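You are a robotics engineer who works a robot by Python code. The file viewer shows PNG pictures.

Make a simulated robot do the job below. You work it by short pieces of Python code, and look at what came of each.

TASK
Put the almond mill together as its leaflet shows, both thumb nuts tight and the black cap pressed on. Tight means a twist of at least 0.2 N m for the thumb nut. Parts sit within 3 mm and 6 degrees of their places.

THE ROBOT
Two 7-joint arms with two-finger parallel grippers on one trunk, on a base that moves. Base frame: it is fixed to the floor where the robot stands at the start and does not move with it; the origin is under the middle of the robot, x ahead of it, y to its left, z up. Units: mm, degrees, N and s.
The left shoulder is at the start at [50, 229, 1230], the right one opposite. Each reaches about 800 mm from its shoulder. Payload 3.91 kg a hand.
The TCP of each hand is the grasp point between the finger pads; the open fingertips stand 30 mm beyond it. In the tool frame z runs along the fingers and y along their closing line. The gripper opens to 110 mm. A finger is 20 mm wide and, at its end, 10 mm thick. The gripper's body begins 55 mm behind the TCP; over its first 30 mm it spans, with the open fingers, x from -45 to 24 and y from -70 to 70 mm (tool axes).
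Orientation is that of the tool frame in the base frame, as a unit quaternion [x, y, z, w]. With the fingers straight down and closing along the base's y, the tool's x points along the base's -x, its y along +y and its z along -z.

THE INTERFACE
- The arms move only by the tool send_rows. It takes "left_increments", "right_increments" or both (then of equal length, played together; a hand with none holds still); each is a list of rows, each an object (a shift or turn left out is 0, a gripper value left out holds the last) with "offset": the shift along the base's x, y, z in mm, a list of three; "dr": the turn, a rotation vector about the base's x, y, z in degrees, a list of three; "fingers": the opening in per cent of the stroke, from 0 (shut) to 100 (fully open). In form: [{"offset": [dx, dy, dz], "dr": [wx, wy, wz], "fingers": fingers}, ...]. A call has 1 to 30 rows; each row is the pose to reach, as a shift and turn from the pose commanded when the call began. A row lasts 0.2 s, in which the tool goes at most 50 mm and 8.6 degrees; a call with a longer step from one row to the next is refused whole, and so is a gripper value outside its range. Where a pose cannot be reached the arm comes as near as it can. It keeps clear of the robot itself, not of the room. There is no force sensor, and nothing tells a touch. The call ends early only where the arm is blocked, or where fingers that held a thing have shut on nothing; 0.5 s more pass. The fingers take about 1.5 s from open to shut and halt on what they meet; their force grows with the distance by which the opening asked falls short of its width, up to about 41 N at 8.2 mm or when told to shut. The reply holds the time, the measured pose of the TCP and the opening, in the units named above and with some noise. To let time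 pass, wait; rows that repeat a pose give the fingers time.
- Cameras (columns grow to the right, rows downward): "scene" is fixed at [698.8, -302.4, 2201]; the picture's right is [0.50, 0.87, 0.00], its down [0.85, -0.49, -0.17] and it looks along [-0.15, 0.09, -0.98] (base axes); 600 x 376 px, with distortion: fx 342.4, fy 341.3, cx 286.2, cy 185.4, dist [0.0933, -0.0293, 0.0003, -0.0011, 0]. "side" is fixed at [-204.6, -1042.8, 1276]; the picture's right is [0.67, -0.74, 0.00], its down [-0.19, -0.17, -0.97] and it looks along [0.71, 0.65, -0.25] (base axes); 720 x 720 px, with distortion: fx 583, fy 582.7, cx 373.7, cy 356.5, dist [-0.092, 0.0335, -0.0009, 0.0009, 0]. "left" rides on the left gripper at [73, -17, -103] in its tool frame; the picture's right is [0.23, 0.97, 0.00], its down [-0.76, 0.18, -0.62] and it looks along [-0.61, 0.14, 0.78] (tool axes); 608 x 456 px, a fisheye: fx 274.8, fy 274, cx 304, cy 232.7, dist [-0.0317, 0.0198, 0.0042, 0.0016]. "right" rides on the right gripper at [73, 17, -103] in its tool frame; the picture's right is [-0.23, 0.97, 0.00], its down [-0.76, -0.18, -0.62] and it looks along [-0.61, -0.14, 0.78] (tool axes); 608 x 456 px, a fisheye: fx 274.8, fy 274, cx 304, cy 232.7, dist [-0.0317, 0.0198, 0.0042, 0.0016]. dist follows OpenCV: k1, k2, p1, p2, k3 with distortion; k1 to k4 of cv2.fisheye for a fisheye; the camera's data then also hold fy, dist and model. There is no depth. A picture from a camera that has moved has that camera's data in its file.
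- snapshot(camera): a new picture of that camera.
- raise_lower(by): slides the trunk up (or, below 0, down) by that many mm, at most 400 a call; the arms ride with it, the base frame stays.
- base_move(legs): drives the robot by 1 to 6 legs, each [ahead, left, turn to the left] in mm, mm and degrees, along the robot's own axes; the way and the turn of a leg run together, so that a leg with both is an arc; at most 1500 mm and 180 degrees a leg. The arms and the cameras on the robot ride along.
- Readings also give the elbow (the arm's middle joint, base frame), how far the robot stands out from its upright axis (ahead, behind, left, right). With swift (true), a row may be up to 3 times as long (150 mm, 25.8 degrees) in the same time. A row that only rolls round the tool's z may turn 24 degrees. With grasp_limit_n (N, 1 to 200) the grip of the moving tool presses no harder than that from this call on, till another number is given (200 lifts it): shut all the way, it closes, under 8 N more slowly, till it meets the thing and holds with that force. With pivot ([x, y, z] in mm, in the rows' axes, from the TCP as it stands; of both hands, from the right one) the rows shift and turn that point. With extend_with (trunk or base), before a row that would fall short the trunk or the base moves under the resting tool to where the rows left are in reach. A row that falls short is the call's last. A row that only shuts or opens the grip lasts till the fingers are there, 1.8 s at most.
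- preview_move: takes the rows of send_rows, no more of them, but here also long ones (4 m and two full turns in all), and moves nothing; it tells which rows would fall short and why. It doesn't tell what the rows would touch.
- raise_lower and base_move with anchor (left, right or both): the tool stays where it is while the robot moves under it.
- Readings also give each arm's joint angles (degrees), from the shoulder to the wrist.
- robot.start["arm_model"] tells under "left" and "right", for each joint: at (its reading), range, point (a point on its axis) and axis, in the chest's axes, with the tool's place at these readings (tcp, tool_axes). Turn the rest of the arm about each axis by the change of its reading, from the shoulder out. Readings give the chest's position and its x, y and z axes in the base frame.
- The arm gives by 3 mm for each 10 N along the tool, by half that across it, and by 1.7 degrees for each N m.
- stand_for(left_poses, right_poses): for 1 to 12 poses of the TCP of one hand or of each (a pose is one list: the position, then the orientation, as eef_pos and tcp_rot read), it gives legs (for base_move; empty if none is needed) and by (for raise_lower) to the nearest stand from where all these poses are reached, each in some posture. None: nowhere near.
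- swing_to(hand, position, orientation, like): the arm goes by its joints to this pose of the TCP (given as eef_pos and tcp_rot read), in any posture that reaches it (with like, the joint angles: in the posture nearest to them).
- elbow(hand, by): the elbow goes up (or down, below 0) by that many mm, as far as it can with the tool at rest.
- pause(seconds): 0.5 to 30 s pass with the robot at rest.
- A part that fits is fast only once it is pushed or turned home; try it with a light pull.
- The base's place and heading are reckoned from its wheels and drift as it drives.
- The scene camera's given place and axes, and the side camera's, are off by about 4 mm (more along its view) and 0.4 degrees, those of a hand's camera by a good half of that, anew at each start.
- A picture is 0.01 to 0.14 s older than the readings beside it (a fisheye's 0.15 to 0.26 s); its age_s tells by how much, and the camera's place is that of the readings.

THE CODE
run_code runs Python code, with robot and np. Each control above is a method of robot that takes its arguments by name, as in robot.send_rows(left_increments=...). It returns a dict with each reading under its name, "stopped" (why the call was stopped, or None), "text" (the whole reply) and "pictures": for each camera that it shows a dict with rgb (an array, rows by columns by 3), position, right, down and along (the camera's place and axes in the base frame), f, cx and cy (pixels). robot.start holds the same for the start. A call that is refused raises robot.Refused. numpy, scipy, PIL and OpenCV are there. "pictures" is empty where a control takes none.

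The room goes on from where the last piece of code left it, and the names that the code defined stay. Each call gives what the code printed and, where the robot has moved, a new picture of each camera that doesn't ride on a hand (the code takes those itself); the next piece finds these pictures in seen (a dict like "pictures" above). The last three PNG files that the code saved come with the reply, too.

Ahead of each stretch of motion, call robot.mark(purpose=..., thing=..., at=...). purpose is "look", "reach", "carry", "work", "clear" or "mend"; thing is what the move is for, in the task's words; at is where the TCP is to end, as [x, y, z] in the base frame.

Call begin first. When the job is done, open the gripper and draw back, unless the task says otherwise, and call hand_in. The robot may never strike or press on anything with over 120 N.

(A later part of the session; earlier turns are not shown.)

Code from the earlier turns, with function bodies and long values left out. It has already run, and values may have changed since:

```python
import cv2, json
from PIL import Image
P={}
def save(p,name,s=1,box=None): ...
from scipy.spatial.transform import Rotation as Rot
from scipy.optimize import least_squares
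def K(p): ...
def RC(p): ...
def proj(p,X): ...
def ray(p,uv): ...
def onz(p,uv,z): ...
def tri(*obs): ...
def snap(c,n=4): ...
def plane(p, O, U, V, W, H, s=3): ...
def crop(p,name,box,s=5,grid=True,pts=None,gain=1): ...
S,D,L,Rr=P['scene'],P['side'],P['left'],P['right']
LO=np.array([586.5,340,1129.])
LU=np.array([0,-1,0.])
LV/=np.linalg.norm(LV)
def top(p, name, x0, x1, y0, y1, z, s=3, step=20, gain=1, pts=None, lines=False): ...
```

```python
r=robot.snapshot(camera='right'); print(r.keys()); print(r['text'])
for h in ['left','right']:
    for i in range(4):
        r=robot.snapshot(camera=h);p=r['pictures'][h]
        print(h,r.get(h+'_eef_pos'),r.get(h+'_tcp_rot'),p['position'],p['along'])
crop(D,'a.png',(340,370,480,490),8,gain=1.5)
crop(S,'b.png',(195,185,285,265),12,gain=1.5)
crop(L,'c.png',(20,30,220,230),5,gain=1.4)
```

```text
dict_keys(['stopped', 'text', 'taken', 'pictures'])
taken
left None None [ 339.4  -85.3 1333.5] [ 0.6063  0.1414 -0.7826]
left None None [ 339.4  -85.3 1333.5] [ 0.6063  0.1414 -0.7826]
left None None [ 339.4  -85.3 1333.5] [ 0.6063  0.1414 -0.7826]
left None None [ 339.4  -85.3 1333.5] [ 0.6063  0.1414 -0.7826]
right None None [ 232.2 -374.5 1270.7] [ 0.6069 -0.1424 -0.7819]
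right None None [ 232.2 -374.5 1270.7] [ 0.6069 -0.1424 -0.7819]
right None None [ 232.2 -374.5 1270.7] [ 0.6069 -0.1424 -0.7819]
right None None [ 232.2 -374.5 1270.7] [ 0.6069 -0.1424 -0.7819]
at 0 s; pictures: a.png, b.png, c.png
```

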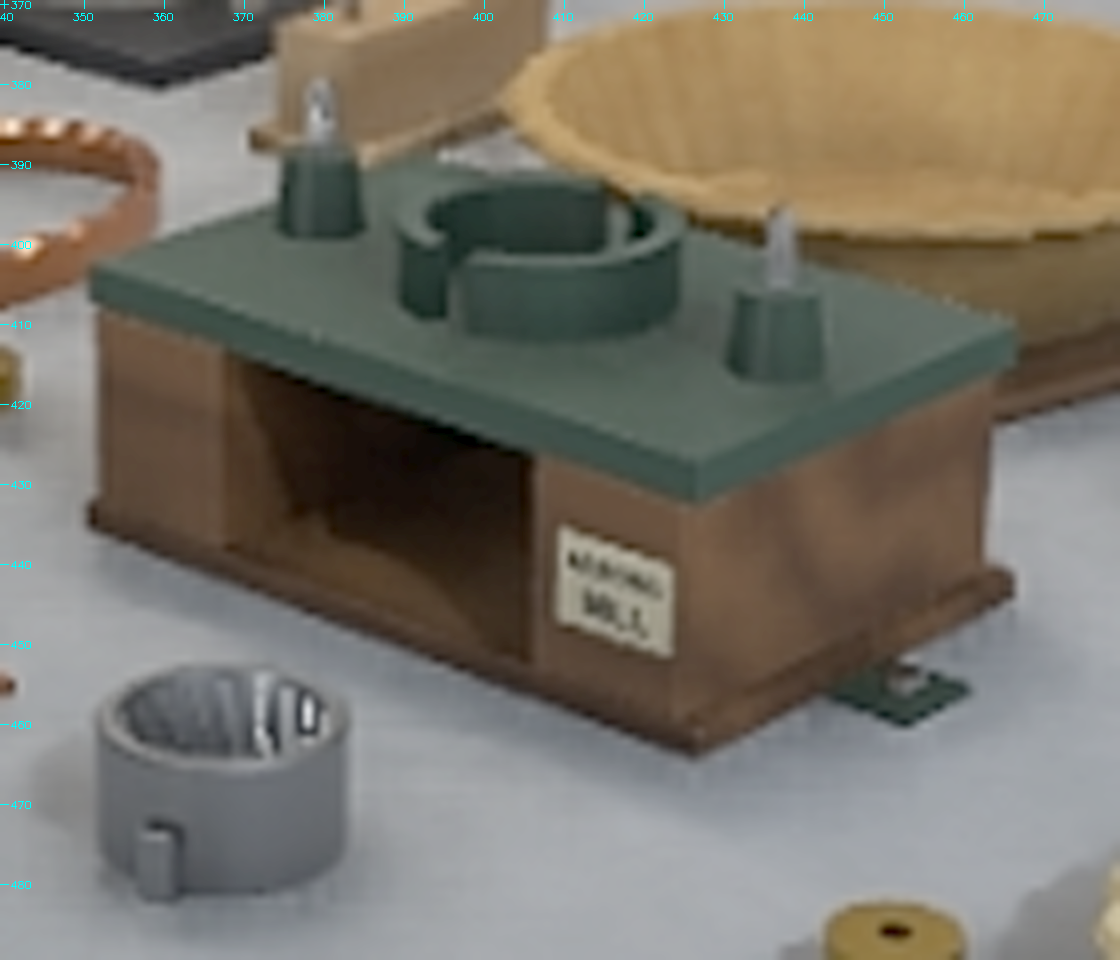

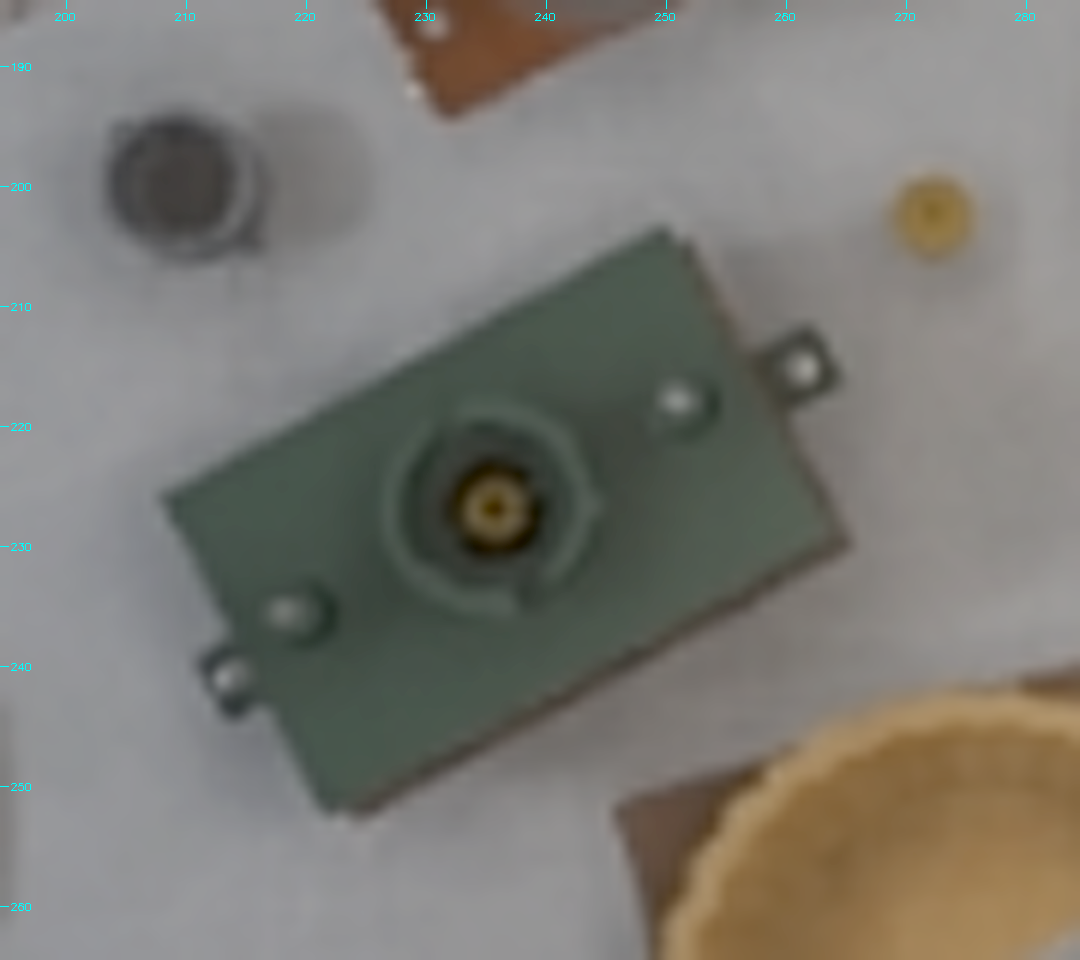

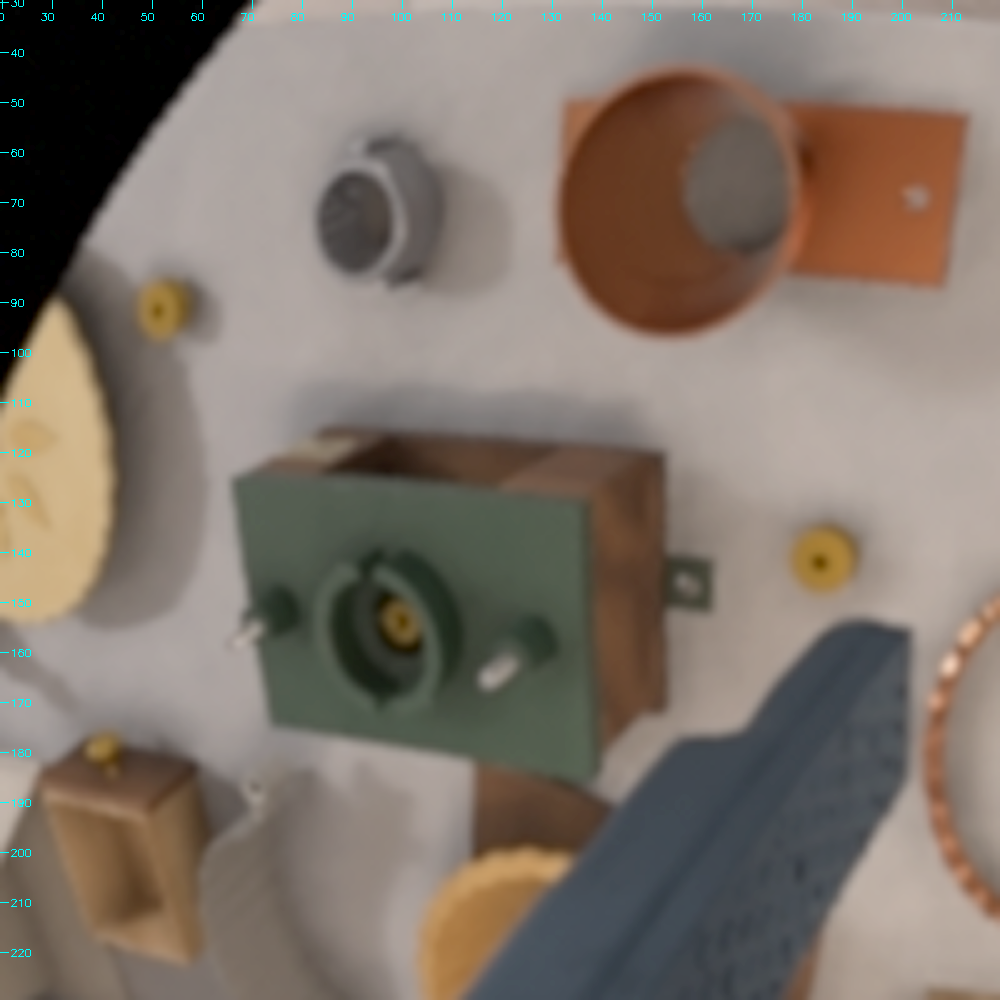

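```python
def rv(v): return Rot.from_rotvec(np.radians(v)).as_matrix()
V={'S':(S,'scene',0),'D':(D,'side',0),'L0':(L,'left',0),'R0':(Rr,'right',0)}
OB={'D':dict(FL=(350.9,403.0),FR=(426.8,427.3),BR=(466.6,410.1),bFR=(426.5,464.3),bFL=(350.5,435.3),sL=(379.5,379.5),sR=(437.3,395.3),n1=(451.4,485.9),scR=(452.6,454.2),ring=(367.3,459),hR=(321.8,457.3),hL=(273,436.4),hFR=(313.7,466.0),hBR=(341.3,454.6),hFL=(254.6,439.6),
   dFL=(554.3,427.8),dFR=(611.4,442.7),dBL=(584.7,413.8),dBR=(631.4,425.8),dbFL=(552.3,452.1),dbFR=(608.2,469.3),knob=(574.9,450.7)),
'S':dict(FL=(249.8,203.4),FR=(207.8,225.9),BR=(221.8,252.3),bush=(235.7,226.8),sL=(250.8,217.8),sR=(218.1,235.3),scL=(261.5,215.2),scR=(213.7,241.1),n2=(272.2,202.3),n1=(182.6,225.4),ring=(209.2,199.5),hR=(230.6,186.4),hL=(260,170.6),hBR=(232,194.8),hFR=(223.7,182.2),hFL=(259.3,162.2),hBL=(266.6,176),
   dBR=(187.3,329.5),dBL=(209.6,316.8),dFR=(173.6,303)),
'L0':dict(FL=(137.9,129.1),FR=(66.1,125.5),BR=(73.7,174.3),BL=(139.1,185.5),bush=(99.9,153.9),sL=(117.1,165.9),sR=(67.1,157.9),scL=(157.1,146.1),n2=(183.5,141.9),n1=(51.1,91.7),ring=(91.5,73.9),hL=(202.9,68.9),hFL=(213.1,52.5),hBL=(208.1,86.9),hFR=(132.7,49.7),bFL=(152.7,120),dBL=(58.3,222.3),dBR=(37.8,217.3),dFL=(50.5,190),dFR=(27.3,185)),
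'R0':dict(FR=(254.9,239.7),FL=(361.9,221.9),BR=(274.3,285.9),BL=(366.7,271.9),bush=(313.5,258.1),sL=(354.9,266.9),sR=(274.3,277.5),scL=(366.7,226.1),n2=(399.1,214.5),ring=(266.5,177.1),hR=(324.7,152.5),hL=(405.7,139.7),hFR=(311.9,135.3),hBR=(319.9,171.7),hFL=(412.9,120.1),bFL=(356.7,202.9),bFR=(259.1,219.7))}
CAMS=['scene','side','left','right']
def corr(p,c6,b3=None):
    q=dict(p); M=RC(p); pos=p['position']+M@c6[:3]; M=M@rv(c6[3:])
    if b3 is not None:
        Z=rv([0,0,b3[2]]); c=np.array([500,-430,0.]); pos=Z@(pos-c)+c+[b3[0],b3[1],0]; M=Z@M
    q['position']=pos;q['right'],q['down'],q['along']=M.T
    return q
CAL={c:np.zeros(6) for c in CAMS}; BS={0:np.zeros(3)}; PT={}
def view(n):
    p,c,b=V[n]; return corr(p,CAL[c],BS.get(b,np.zeros(3)) if c in('left','right') else None)
def BA(show=True,thr=1.0):
    names=sorted({k for v in OB.values() for k in v}); names=[k for k in names if sum(k in v for v in OB.values())>1]
    for k in names:
        if k not in PT: PT[k]=tri(*[(view(n),OB[n][k]) for n in OB if k in OB[n]])[0]
    bs=sorted({V[n][2] for n in OB}-{0}); hv=[n for n in OB if V[n][1] in('left','right')]
    x0=np.r_[np.concatenate([CAL[c] for c in CAMS]),np.concatenate([np.zeros(0)]+[BS.get(b,np.zeros(3)) for b in bs]),np.zeros(6*len(hv)),np.concatenate([PT[k] for k in names])]
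    def un(x):
        cal={c:x[6*i:6*i+6] for i,c in enumerate(CAMS)};o=24
        B={b:x[o+3*i:o+3*i+3] for i,b in enumerate(bs)};B[0]=np.zeros(3);o+=3*len(bs)
        E={n:x[o+6*i:o+6*i+6] for i,n in enumerate(hv)};o+=6*len(hv)
        return cal,B,E,{k:x[o+3*i:o+3*i+3] for i,k in enumerate(names)}
    def f(x,rep=False):
        cal,B,E,pt=un(x);out=[]
        for n,o in OB.items():
            p,c,b=V[n]; q=corr(p,cal[c]+E.get(n,0),B[b] if n in E else None)
            ks=[k for k in o if k in pt]
            e=proj(q,[pt[k] for k in ks])-np.array([o[k] for k in ks]); out.append(e.ravel()/0.35)
            if rep: print(n,'rms %.2f'%np.sqrt((e**2).mean()),{k:v.round(1).tolist() for k,v in zip(ks,e) if np.abs(v).max()>thr})
        for c in CAMS: out.append(cal[c]/(np.array([4,4,7,.4,.4,.4]) if c in('scene','side') else np.array([2,2,3,.25,.25,.25])))
        for b in bs: out.append(B[b]/[15,15,1.5])
        for n in hv: out.append(E[n]/[.25,.25,.25,.06,.06,.06])
        return np.concatenate(out)
    s=least_squares(f,x0,loss='soft_l1',f_scale=2)
    cal,B,E,pt=un(s.x);CAL.update(cal);BS.update(B);PT.update(pt)
    global EV,SD; EV=E
    SD=un(np.sqrt(np.diag(np.linalg.inv(s.jac.T@s.jac))))
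    f(s.x,True)
    for c in CAMS: print(c,cal[c].round(2),SD[0][c].round(2))
    for b in bs: print('base',b,B[b].round(2))
    if show:
        for k in (names if show is True else show): print(k,pt[k].round(1),SD[3][k].round(1))
np.set_printoptions(suppress=True,linewidth=160)
BA()
```

```text
D rms 0.37 {'FL': [-0.7, 1.8]}
S rms 0.24 {}
L0 rms 0.37 {}
R0 rms 0.40 {'FR': [-0.0, 2.0]}
scene [ 0.03  0.39 -3.15 -0.17 -0.03 -0.08] [3.53 3.5  5.   0.18 0.17 0.18]
side [ 0.33  0.44  0.53  0.02 -0.1  -0.17] [2.97 3.28 4.48 0.2  0.17 0.2 ]
left [-0.76 -0.16 -2.51  0.02 -0.1   0.24] [1.73 1.67 2.36 0.19 0.18 0.16]
right [ 1.12 -0.4   1.71  0.09 -0.02 -0.17] [1.76 1.67 2.23 0.21 0.2  0.17]
BL [ 609.7 -344.2  931.1] [2.9 2.1 3.4]
BR [ 606.  -519.1  932. ] [2.8 2.4 3.2]
FL [ 498.1 -342.5  926.6] [2.4 2.  3.2]
FR [ 495.2 -517.6  931. ] [2.4 2.3 3.1]
bFL [ 499.  -342.1  867.6] [2.5 2.  3.4]
bFR [ 495.8 -519.2  867.2] [2.5 2.4 3.3]
bush [ 550.4 -431.3  933.3] [2.6 2.2 3.2]
dBL [ 779.3 -660.7  912. ] [3.6 3.  3.7]
dBR [ 776.2 -746.5  912.7] [3.7 3.3 3.8]
dFL [ 676.8 -650.1  911.8] [3.3 2.9 3.5]
dFR [ 673.9 -749.3  913.3] [3.3 3.2 3.5]
hBL [ 426.7 -235.2  865.1] [2.4 2.2 4.6]
hBR [ 425.8 -392.7  868.7] [2.3 2.1 3.3]
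hFL [ 363.9 -233.3  868.9] [2.2 1.9 3.4]
hFR [ 362.9 -392.7  868.9] [2.2 2.  3.2]
hL [ 394.8 -247.5  869.5] [2.2 1.9 3.4]
hR [ 393.9 -379.1  870.1] [2.2 2.  3.3]
n1 [ 438.5 -608.2  880.9] [2.5 2.6 3.2]
n2 [ 531.7 -268.8  880.3] [2.6 2.  3.5]
ring [ 403.9 -473.   893.1] [2.2 2.2 3.1]
sL [ 552.3 -365.2  967.1] [2.5 2.  3. ]
sR [ 549.1 -496.7  966.2] [2.5 2.2 3. ]
scL [ 551.5 -329.9  871.6] [2.7 2.1 3.6]
scR [ 547.6 -534.   872.1] [2.8 2.5 3.5]
at 0 s; pictures: none, as the robot has not moved
```

```python
del OB['R0']['FL']; BA(False)
def onpl(p,uv,X,n):
    d=ray(p,uv)[0];n=np.array(n,float);t=(np.array(X)-p['position'])@n/(d@n);return (p['position']+t*d).round(1)
Dv,Sv=view('D'),view('S')
for k in ['FL','FR','BL','BR','bush','sL','sR','ring','bFL','bFR']: print(k,PT[k].round(1))
nb=[1,-0.017,0]
for k,uv in dict(oBL=(367.3,437.6),oBR=(405.9,452.6),oTL=(367.6,413.3),oTR=(406.2,426.6),plateLow=(426.8,432.2),baseTop=(426.5,461.3)).items(): print(k,onpl(Dv,uv,PT['FR'],nb))
def axis_pt(p,uv,xy):
    n=np.r_[np.array(xy)-p['position'][:2],0];n/=np.linalg.norm(n)
    X=onpl(p,uv,[xy[0],xy[1],0],n); return (round(float(np.cross(n,X-[xy[0],xy[1],0])[2]),1),X[2])
print('ring',axis_pt(Dv,(351.5,459),PT['ring'][:2]),axis_pt(Dv,(383.2,459),PT['ring'][:2]))
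print('collar',axis_pt(Dv,(389,397),PT['bush'][:2]),axis_pt(Dv,(424.8,397),PT['bush'][:2]),axis_pt(Dv,(392.7,397),PT['bush'][:2]),axis_pt(Dv,(421,397),PT['bush'][:2]))
print('post',axis_pt(Dv,(431.6,405),PT['sR'][:2]),axis_pt(Dv,(442,405),PT['sR'][:2]))
print('lug',onz(Dv,(358.8,482),867),onz(Sv,(215.3,205),878),onz(Sv,(204.3,195),878))
crop(D,'a.png',(205,345,275,440),11,gain=1.3)
crop(Rr,'b.png',(435,105,525,185),11,gain=1.2)
crop(L,'c.png',(230,45,320,110),12,gain=1.2)
```

```text
D rms 0.27 {}
S rms 0.24 {}
L0 rms 0.41 {'FL': [-1.1, 0.9]}
R0 rms 0.41 {'FR': [-0.0, 2.0]}
scene [ 0.11  0.4  -3.1  -0.16 -0.03 -0.08] [3.53 3.49 5.   0.18 0.17 0.18]
side [ 0.36  0.45  0.56  0.03 -0.1  -0.17] [2.97 3.28 4.48 0.2  0.17 0.2 ]
left [-0.91  0.03 -2.63  0.03 -0.09  0.24] [1.75 1.68 2.37 0.19 0.18 0.16]
right [ 1.18 -0.64  1.7   0.06 -0.03 -0.19] [1.77 1.69 2.23 0.2  0.2  0.17]
FL [ 498.6 -342.3  928.5]
FR [ 495.1 -517.6  931.1]
BL [ 609.6 -344.2  931.1]
BR [ 606.  -519.1  932.1]
bush [ 550.3 -431.3  933.4]
sL [ 552.3 -365.2  967.2]
sR [ 549.1 -496.7  966.3]
ring [ 403.9 -473.   893.3]
bFL [ 498.9 -342.1  867.8]
bFR [ 495.7 -519.2  867.3]
oBL [ 497.4 -385.3  875.6]
oBR [ 495.8 -475.1  874.4]
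oTL [ 497.4 -386.   921.6]
oTR [ 495.8 -474.7  920.9]
plateLow [ 495.1 -517.9  923. ]
baseTop [ 495.1 -519.1  872.6]
ring (24.7, np.float64(893.1)) (-24.6, np.float64(893.0))
collar (31.8, np.float64(948.3)) (-30.8, np.float64(949.7)) (25.3, np.float64(948.4)) (-24.2, np.float64(949.5))
post (8.8, np.float64(949.8)) (-8.6, np.float64(950.5))
lug [ 375.61661392 -481.5440938   867.        ] [ 429.85212357 -464.56598451  878.        ] [ 373.88763652 -482.88370896  878.        ]
at 0 s; pictures: a.png, b.png, c.png
```

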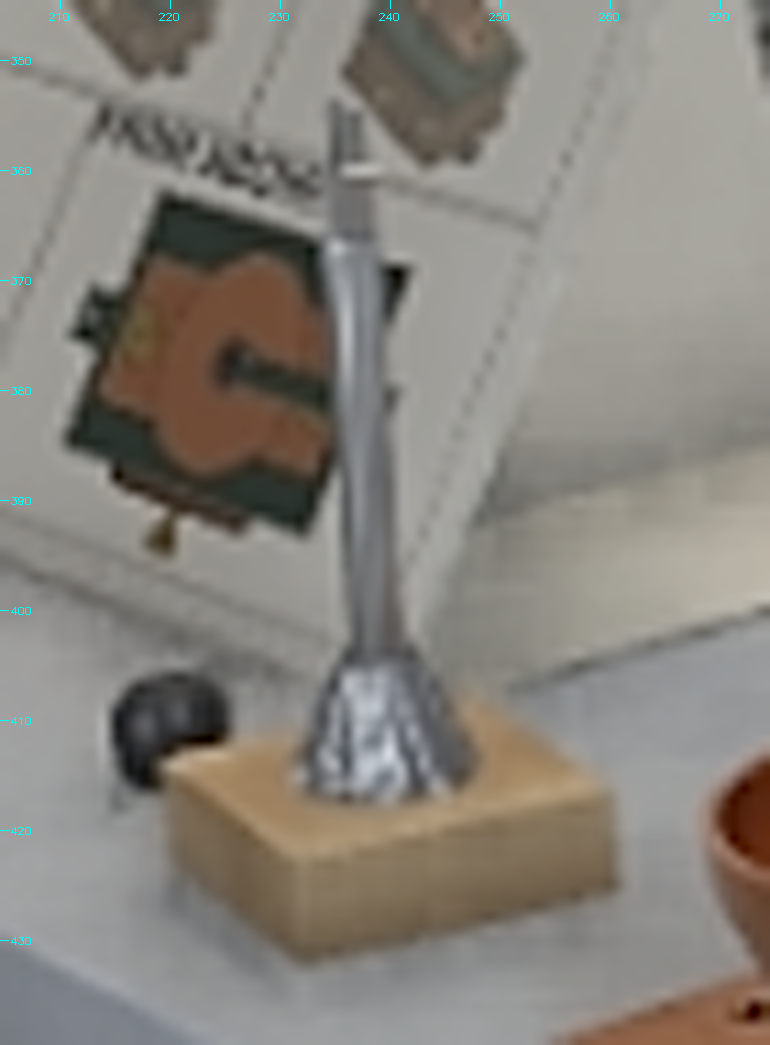

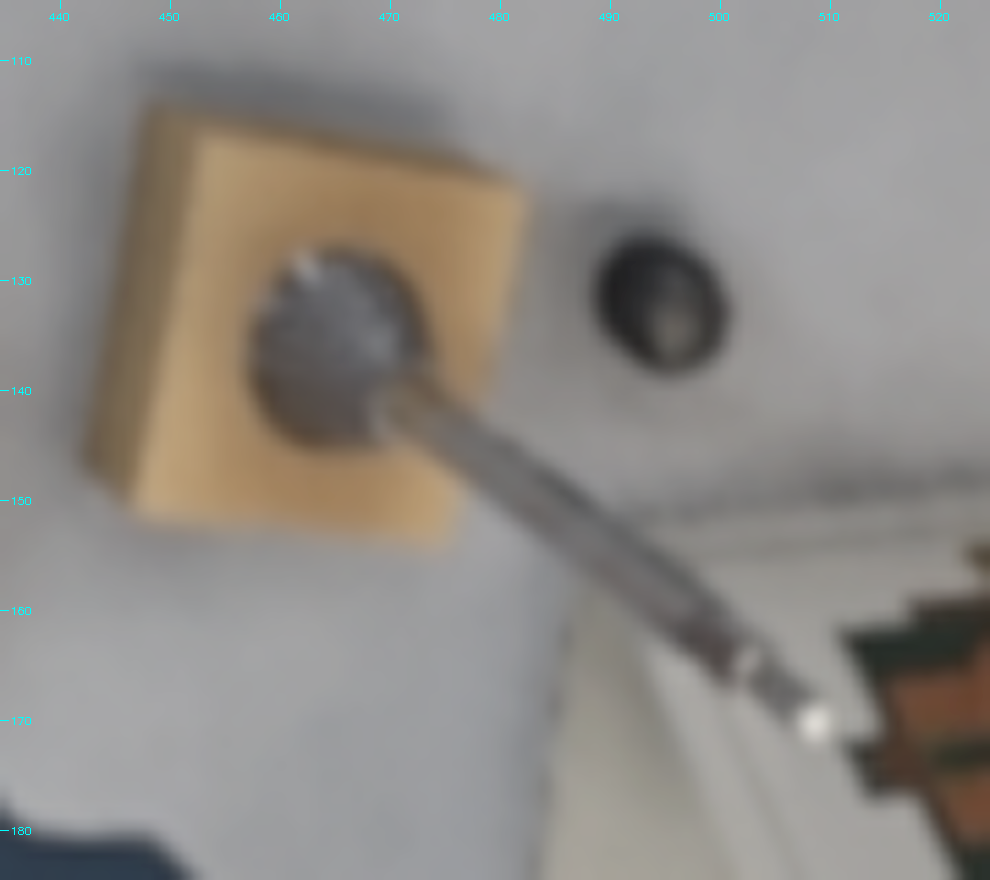

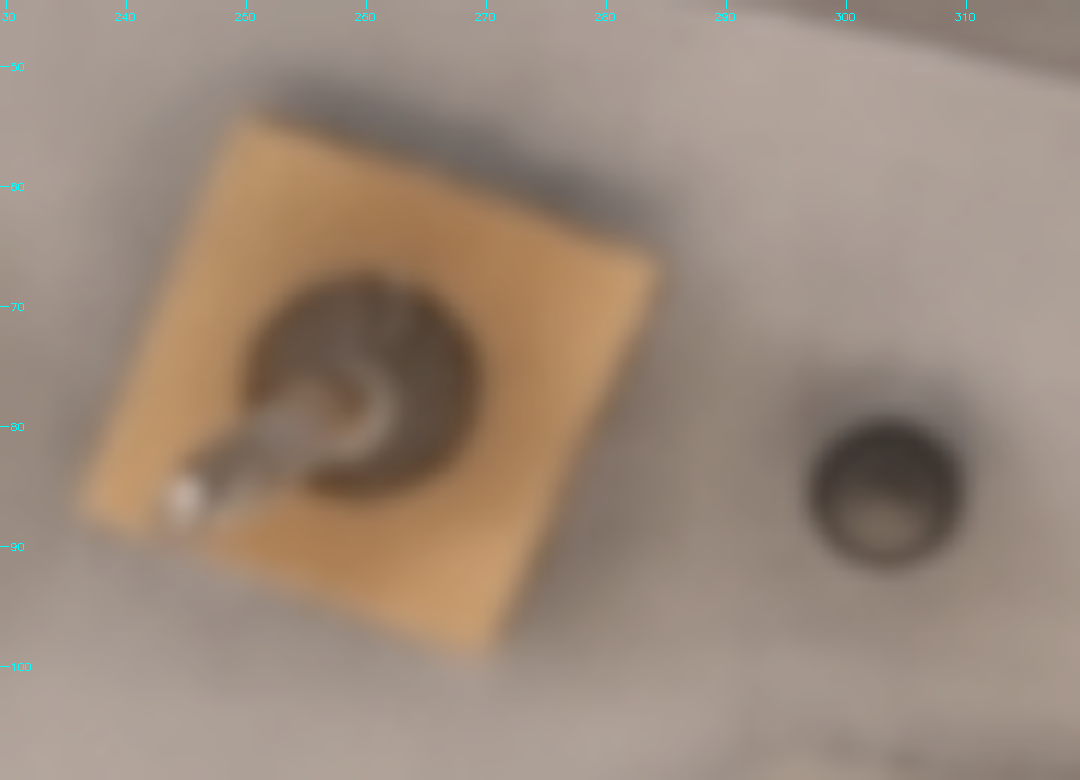

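```python
OB['D'].update(tip=(235.8,353.8),wFR=(232.4,422.1),wFL=(218.7,413.8),wBR=(260.6,416.6))
OB['R0'].update(tip=(508.6,170.1),wFR=(452.7,116.4),wFL=(483.2,121.5),wBR=(446.1,151.8),wBL=(475.3,154.9))
OB['L0'].update(tip=(244.8,85.9),wFR=(249.8,53.6),wFL=(285.1,66.3),wBR=(235.4,87.6),wBL=(270.3,99.9))
del OB['R0']['FR']
BA(['tip','wFR','wFL','wBR','wBL'])
Dv,Sv=view('D'),view('S')
c=PT['tip'][:2]
for uv in [(234.3,354),(237.4,354),(234.2,360.3),(238.7,360.3),(234,366.7),(239.4,366.7),(236.2,403),(241.2,403),(231.2,414.8),(248.2,414.5)]: print(uv,axis_pt(Dv,uv,c))
print('cap',tri((Dv,(220,411)),(view('R0'),(494.7,132.3)),(view('L0'),(303.4,85.7)),(Sv,(297.7,149.4))))
hc=(PT['hL']+PT['hR'])/2
for uv in [(268.5,417.8),(321.8,417.3),(280,446),(312.5,446)]: print('hop',uv,axis_pt(Dv,uv,hc[:2]))
q0=[0,1,0,0]
print(robot.stand_for(left_poses=[[404,-473,905]+q0,[550,-431,1110]+q0,[550,-431,970]+q0],right_poses=[[695,-701,905]+q0,[400,-430,905]+q0,[398,-145,1000]+q0]))
print(robot.stand_for(right_poses=[[695,-701,905]+q0]))
print(robot.stand_for(left_poses=[[622,445,910]+q0]))
save(D,'a.png',2,(0,0,360,720))
```

```text
D rms 0.32 {'wFR': [-1.1, 0.6]}
S rms 0.24 {}
L0 rms 0.37 {'FL': [-1.1, 0.8]}
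R0 rms 0.21 {}
scene [ 0.14  0.31 -2.89 -0.14 -0.03 -0.1 ] [3.53 3.49 4.95 0.17 0.17 0.18]
side [ 0.82 -0.67  0.8   0.02 -0.15 -0.14] [2.89 3.24 4.45 0.2  0.16 0.19]
left [-1.01  0.45 -1.9   0.1  -0.12  0.23] [1.74 1.64 2.25 0.18 0.18 0.16]
right [ 1.   -1.38  1.36 -0.03  0.06 -0.11] [1.72 1.67 2.13 0.19 0.2  0.16]
tip [ 393.8 -145.2 1007.7] [2.1 1.8 2.8]
wFR [ 358.8 -169.3  886.7] [2.2 2.  3.2]
wFL [ 370.4 -109.7  885.9] [2.2 2.1 3.3]
wBR [ 418.2 -181.7  886. ] [2.3 2.  3.3]
wBL [ 431.  -121.6  884.7] [2.3 2.1 3.5]
(234.3, 354) (2.6, np.float64(1007.2))
(237.4, 354) (-3.1, np.float64(1006.9))
(234.2, 360.3) (3.4, np.float64(995.1))
(238.7, 360.3) (-4.8, np.float64(994.6))
(234, 366.7) (4.6, np.float64(982.7))
(239.4, 366.7) (-5.4, np.float64(982.1))
(236.2, 403) (4.7, np.float64(910.9))
(241.2, 403) (-4.7, np.float64(910.1))
(231.2, 414.8) (15.5, np.float64(887.8))
(248.2, 414.5) (-16.6, np.float64(885.8))
cap (array([396.1, -74.5, 875.8]), [[0.4, 0.1], [0.5, 0.1], [0.1, -0.8], [0.0, 0.2]])
hop (268.5, 417.8) (45.3, np.float64(926.0))
hop (321.8, 417.3) (-45.2, np.float64(922.6))
hop (280, 446) (28.1, np.float64(873.3))
hop (312.5, 446) (-27.8, np.float64(870.2))
{'stopped': None, 'text': 'legs: [[150.0, -375.0, 0.0], [0.0, 0.0, 15.0]]\nby: 0.0', 'legs': [[150.0, -375.0, 0.0], [0.0, 0.0, 15.0]], 'by': 0.0, 'pictures': {}}
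{'stopped': None, 'text': 'legs: [[150.0, -300.0, 0.0], [0.0, 0.0, 15.0]]\nby: -100.0', 'legs': [[150.0, -300.0, 0.0], [0.0, 0.0, 15.0]], 'by': -100.0, 'pictures': {}}
{'stopped': None, 'text': 'legs: [[150.0, 75.0, 0.0]]\nby: 0.0', 'legs': [[150.0, 75.0, 0.0]], 'by': 0.0, 'pictures': {}}
at 0 s; pictures: scene, side, a.png
```

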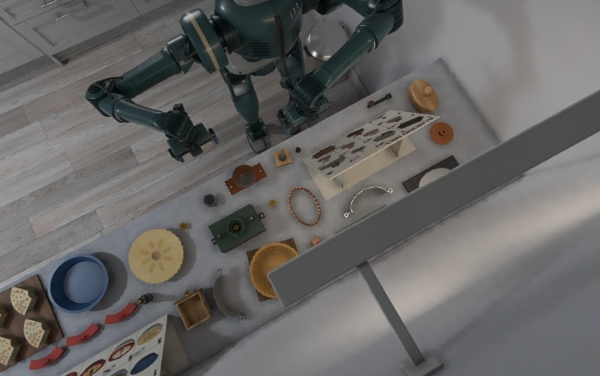

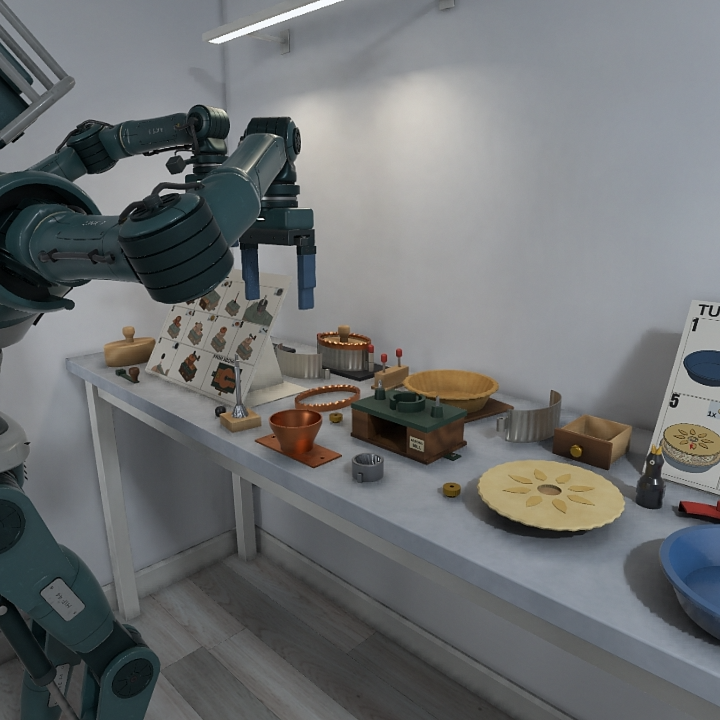

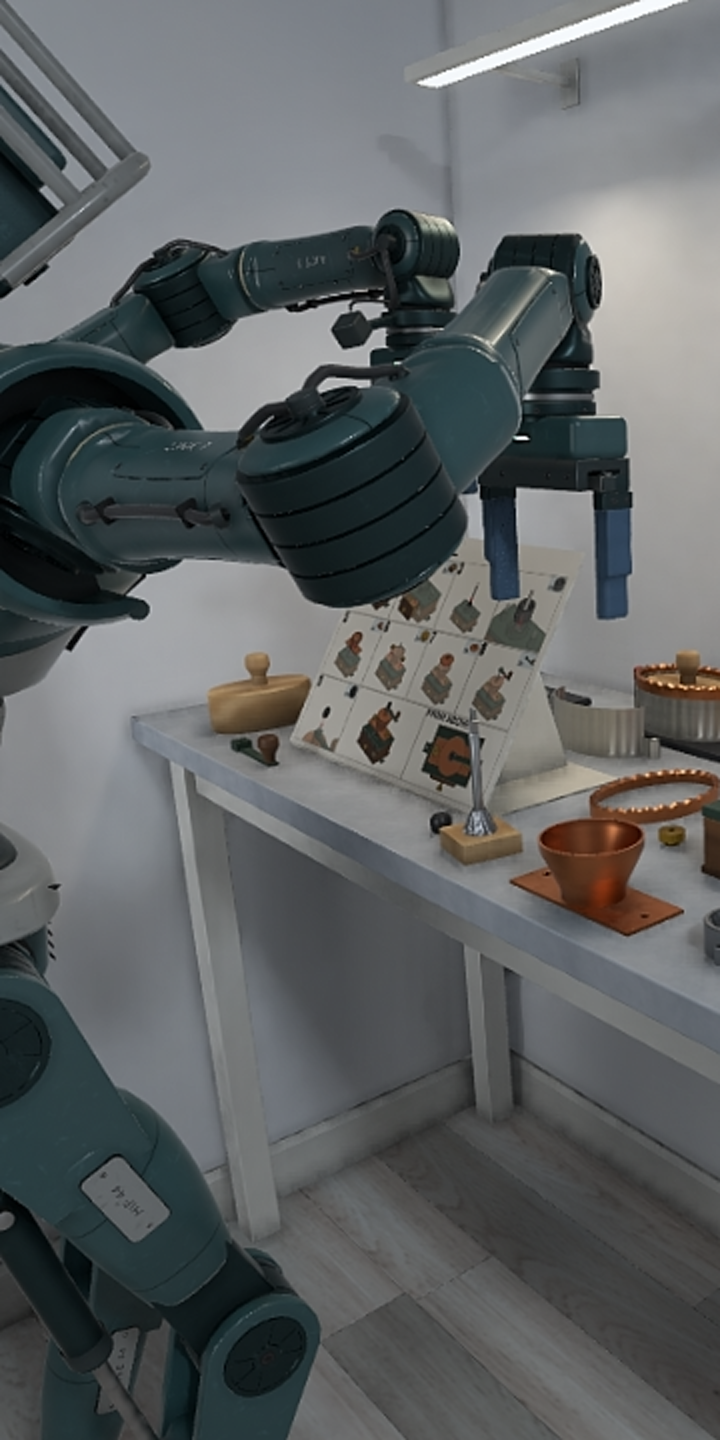

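```python
R0=np.diag([-1.,1,-1])
def ori(yaw=0,tilt=0,roll=0): return rv([0,0,yaw])@rv([roll,0,0])@rv([0,-tilt,0])@R0
def rvec(M): return np.degrees(Rot.from_matrix(M).as_rotvec())
last=robot.start
def meas(h,r=None):
    r=r or last; return np.array(r[h+'_eef_pos'],float),Rot.from_quat(r[h+'_tcp_rot']).as_matrix()
CMD={h:meas(h) for h in ['left','right']}
def pv(h,poses,stand=None):
    p0,M0=CMD[h];rows=[]
    for p,M in poses:
        p=np.array(p,float)
        if stand is not None:
            b=last['robot x, y, heading'];Z=rv([0,0,b[2]-stand[2]])
            p=Z@(p-[stand[0],stand[1],0])+[b[0],b[1],0];M=Z@M
        rows.append(dict(offset=(p-p0).tolist(),dr=rvec(M@M0.T).tolist()))
    return robot.preview_move(**{h+'_increments':rows})['text']
for st in [(60,-330,0),(60,-300,0),(110,-330,0)]:
    print(st)
    print('R',pv('right',[([690,-701,1020],ori(0,20)),([690,-701,905],ori(0,20)),([690,-701,1020],ori(0,20)),([395,-430,1020],ori(0,20)),([395,-430,912],ori(0,20)),([470,-430,912],ori(0,20)),([394,-300,1080],ori(20)),([394,-145,1070],ori(40)),([394,-145,985],ori(40)),([394,-145,1080],ori(40)),([550,-431,1080],ori(0))],st))
    print('L',pv('left',[([404,-473,1000],ori(18)),([404,-473,910],ori(18)),([404,-473,1100],ori(18)),([550,-431,1110],ori(0)),([550,-431,970],ori(0))],st))
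```

```text
(60, -330, 0)
R right hand would fall short: row 11 (row 11: the arm would meet the other arm; short by 268.0 mm and 33.0 degrees; another posture of the arm reaches the last pose; with extend_with the robot looks for a place from which the rows are in reach)
L every row is in reach
(60, -300, 0)
R right hand would fall short: row 11 (row 11: the arm would meet the other arm; short by 279.0 mm and 35.0 degrees; another posture of the arm reaches the last pose; with extend_with the robot looks for a place from which the rows are in reach)
L every row is in reach
(110, -330, 0)
R right hand would fall short: row 4, 5, 11 (row 4: joint 4 at its end (1 is at the shoulder); short by 41.0 mm and 0.0 degrees; no clear posture reaches the last pose from here; it does with the base 100.0 mm ahead and 0.0 to the left; it does with the tool turned by [0.0, 15.0, 0.0] degrees about the base axes; with extend_with the robot looks for a place from which the rows are in reach)
L every row is in reach
at 0 s; pictures: scene, side
```

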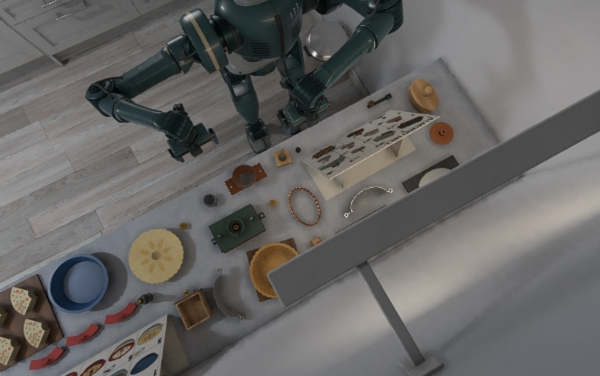

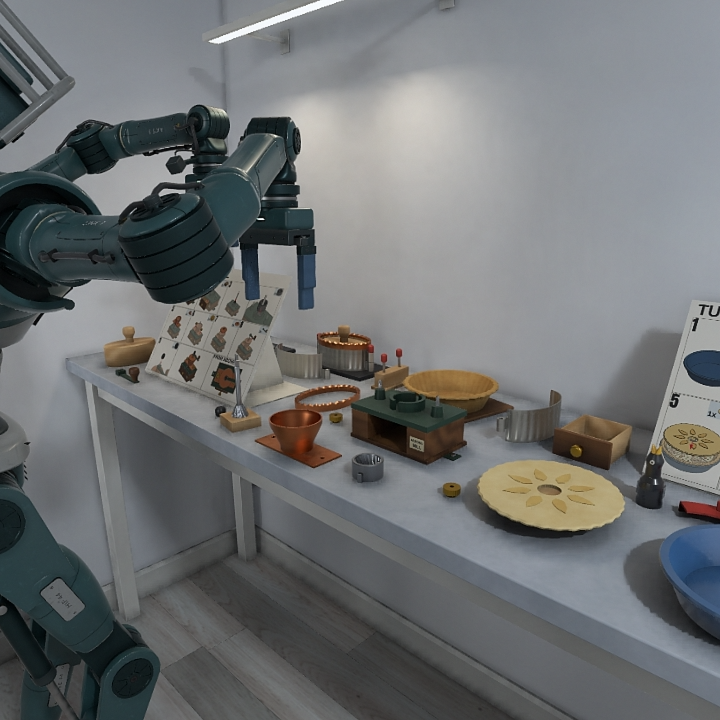

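```python
from scipy.spatial.transform import Slerp
def rep(r,hs=('left','right')):
    print('t',r['clock'],'stopped:',r['stopped'],'base',r['robot x, y, heading'],'chest',r['chest position'])
    for h in hs:
        p,M=meas(h,r)
        print(' ',h,p,'err',(p-CMD[h][0]).round(1),rvec(M@CMD[h][1].T).round(2),'w',r[h+'_gripper_width'],'j',r[h+'_joint angles'])
robot.mark(purpose='reach',thing='burr ring',at=[404,-473,900])
last=robot.base_move(legs=[[70,-328,0]])
print(last['text'])
CMD={h:meas(h) for h in ['left','right']}
V['L1']=(snap('left'),'left',1);V['R1']=(snap('right'),'right',1)
save(V['L1'][0],'l.png',2);save(V['R1'][0],'r.png',2)
for h,n in (('left','L1'),('right','R1')):
    p,M=meas(h);q=V[n][0];print(M.T@(q['position']-p),(M.T@RC(q)).round(4))
```

```text
clock: 3.6
left_eef_pos: [476.5, -404.2, 1227.4]
left_tcp_rot: [0.006, 1.0, -0.001, 0.0]
left_gripper_width: 110.1
left_joint angles: [121.5, 1.1, -95.2, 76.3, -58.4, 93.3, -105.2]
left_elbow: [385.4, -122.0, 1390.4]
right_eef_pos: [365.4, -724.2, 1166.6]
right_tcp_rot: [0.008, 1.0, 0.0, 0.001]
right_gripper_width: 110.2
right_joint angles: [49.8, 89.0, -22.8, 122.8, -75.1, 112.8, -143.5]
right_elbow: [127.7, -868.8, 1235.2]
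trunk travel left (down, up): [-450.0, 53.0]
robot x, y, heading: [67.7, -331.7, -0.7]
stands out: [456.0, 295.0, 295.0, 600.0]
chest position: [67.0, -330.1, 1230.2]
chest axes: [[0.9999, -0.014, 0.0], [0.014, 0.9999, -0.0006], [0.0, 0.0006, 1.0]]
[  71.69796588  -17.37235412 -105.36632765] [[ 0.2261 -0.761  -0.608 ]
 [ 0.9741  0.1774  0.1402]
 [ 0.0011 -0.624   0.7814]]
[  72.84873283   15.43481014 -103.84564873] [[-0.2249 -0.7622 -0.607 ]
 [ 0.9744 -0.1754 -0.1408]
 [ 0.0008 -0.6231  0.7821]]
at 4 s; pictures: scene, side, l.png, r.png
```

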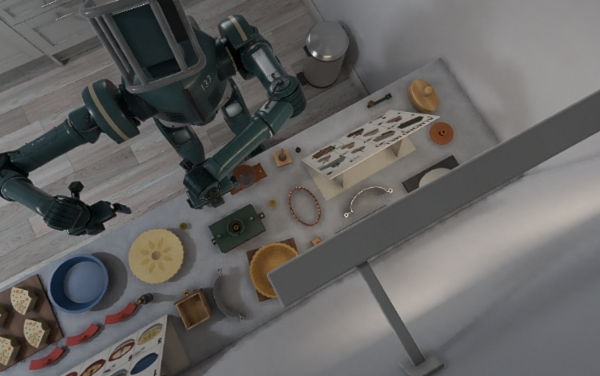

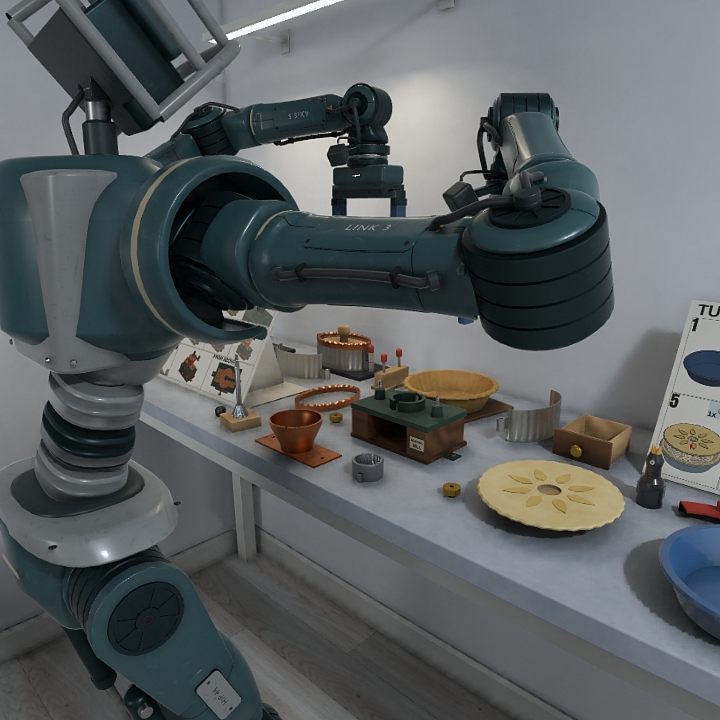

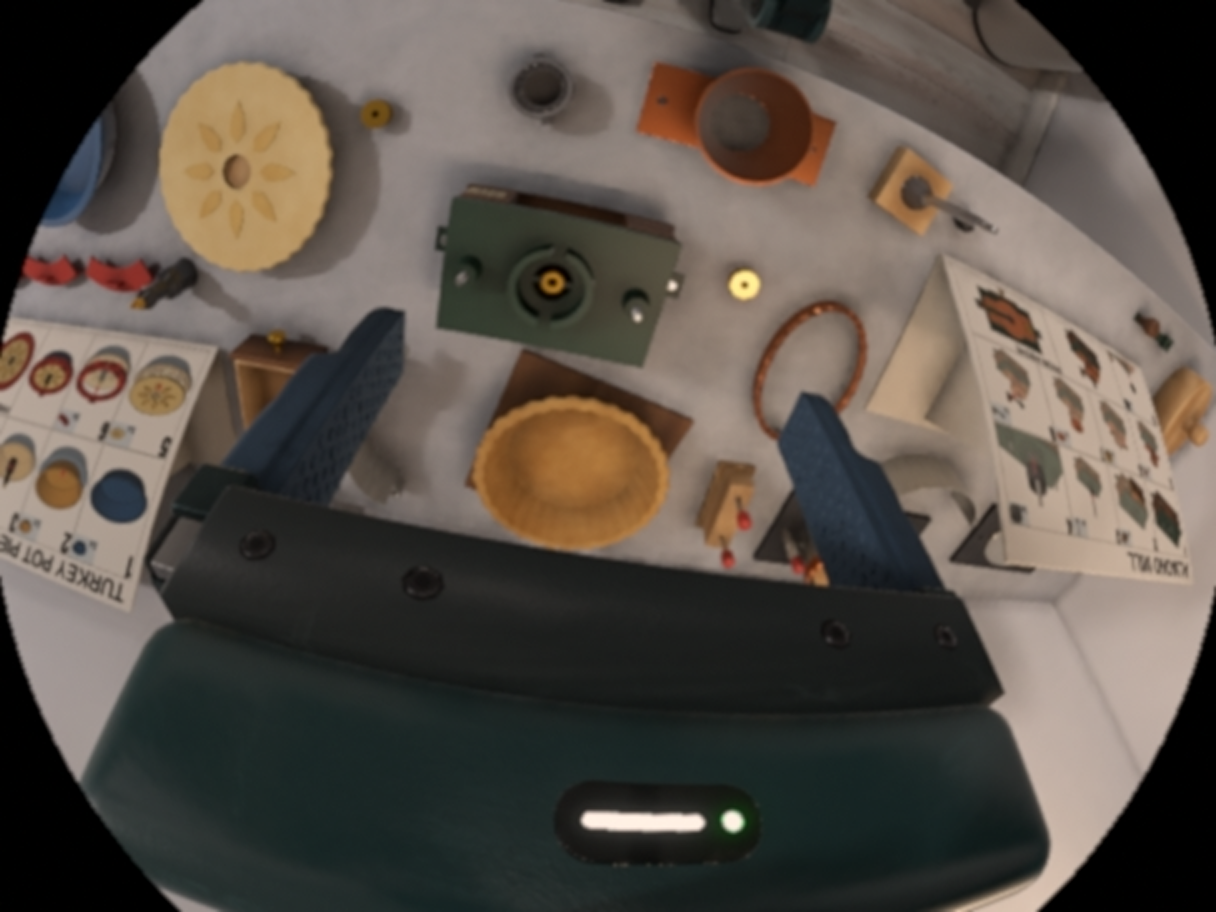

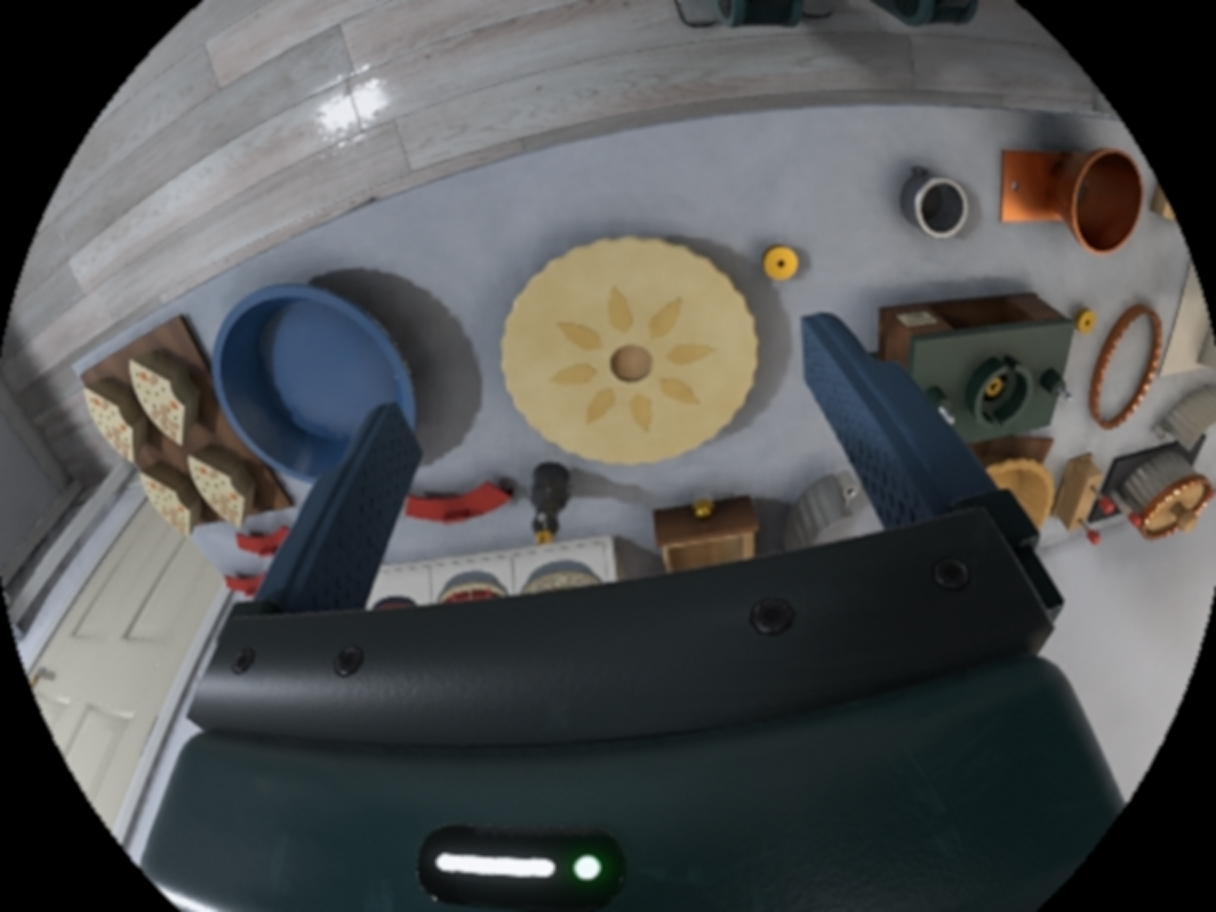

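```python
BS[1]=np.zeros(3)
allp=lambda: np.array(list(PT.values()))
crop(view('L1'),'a.png',(175,15,425,195),5,pts=allp(),gain=1.3)
crop(view('R1'),'b.png',(430,65,585,230),6,pts=allp(),gain=1.3)
crop(view('R1'),'c.png',(310,110,440,295),6,pts=allp(),gain=1.3)
```

```text
at 4 s; pictures: a.png, b.png, c.png
```

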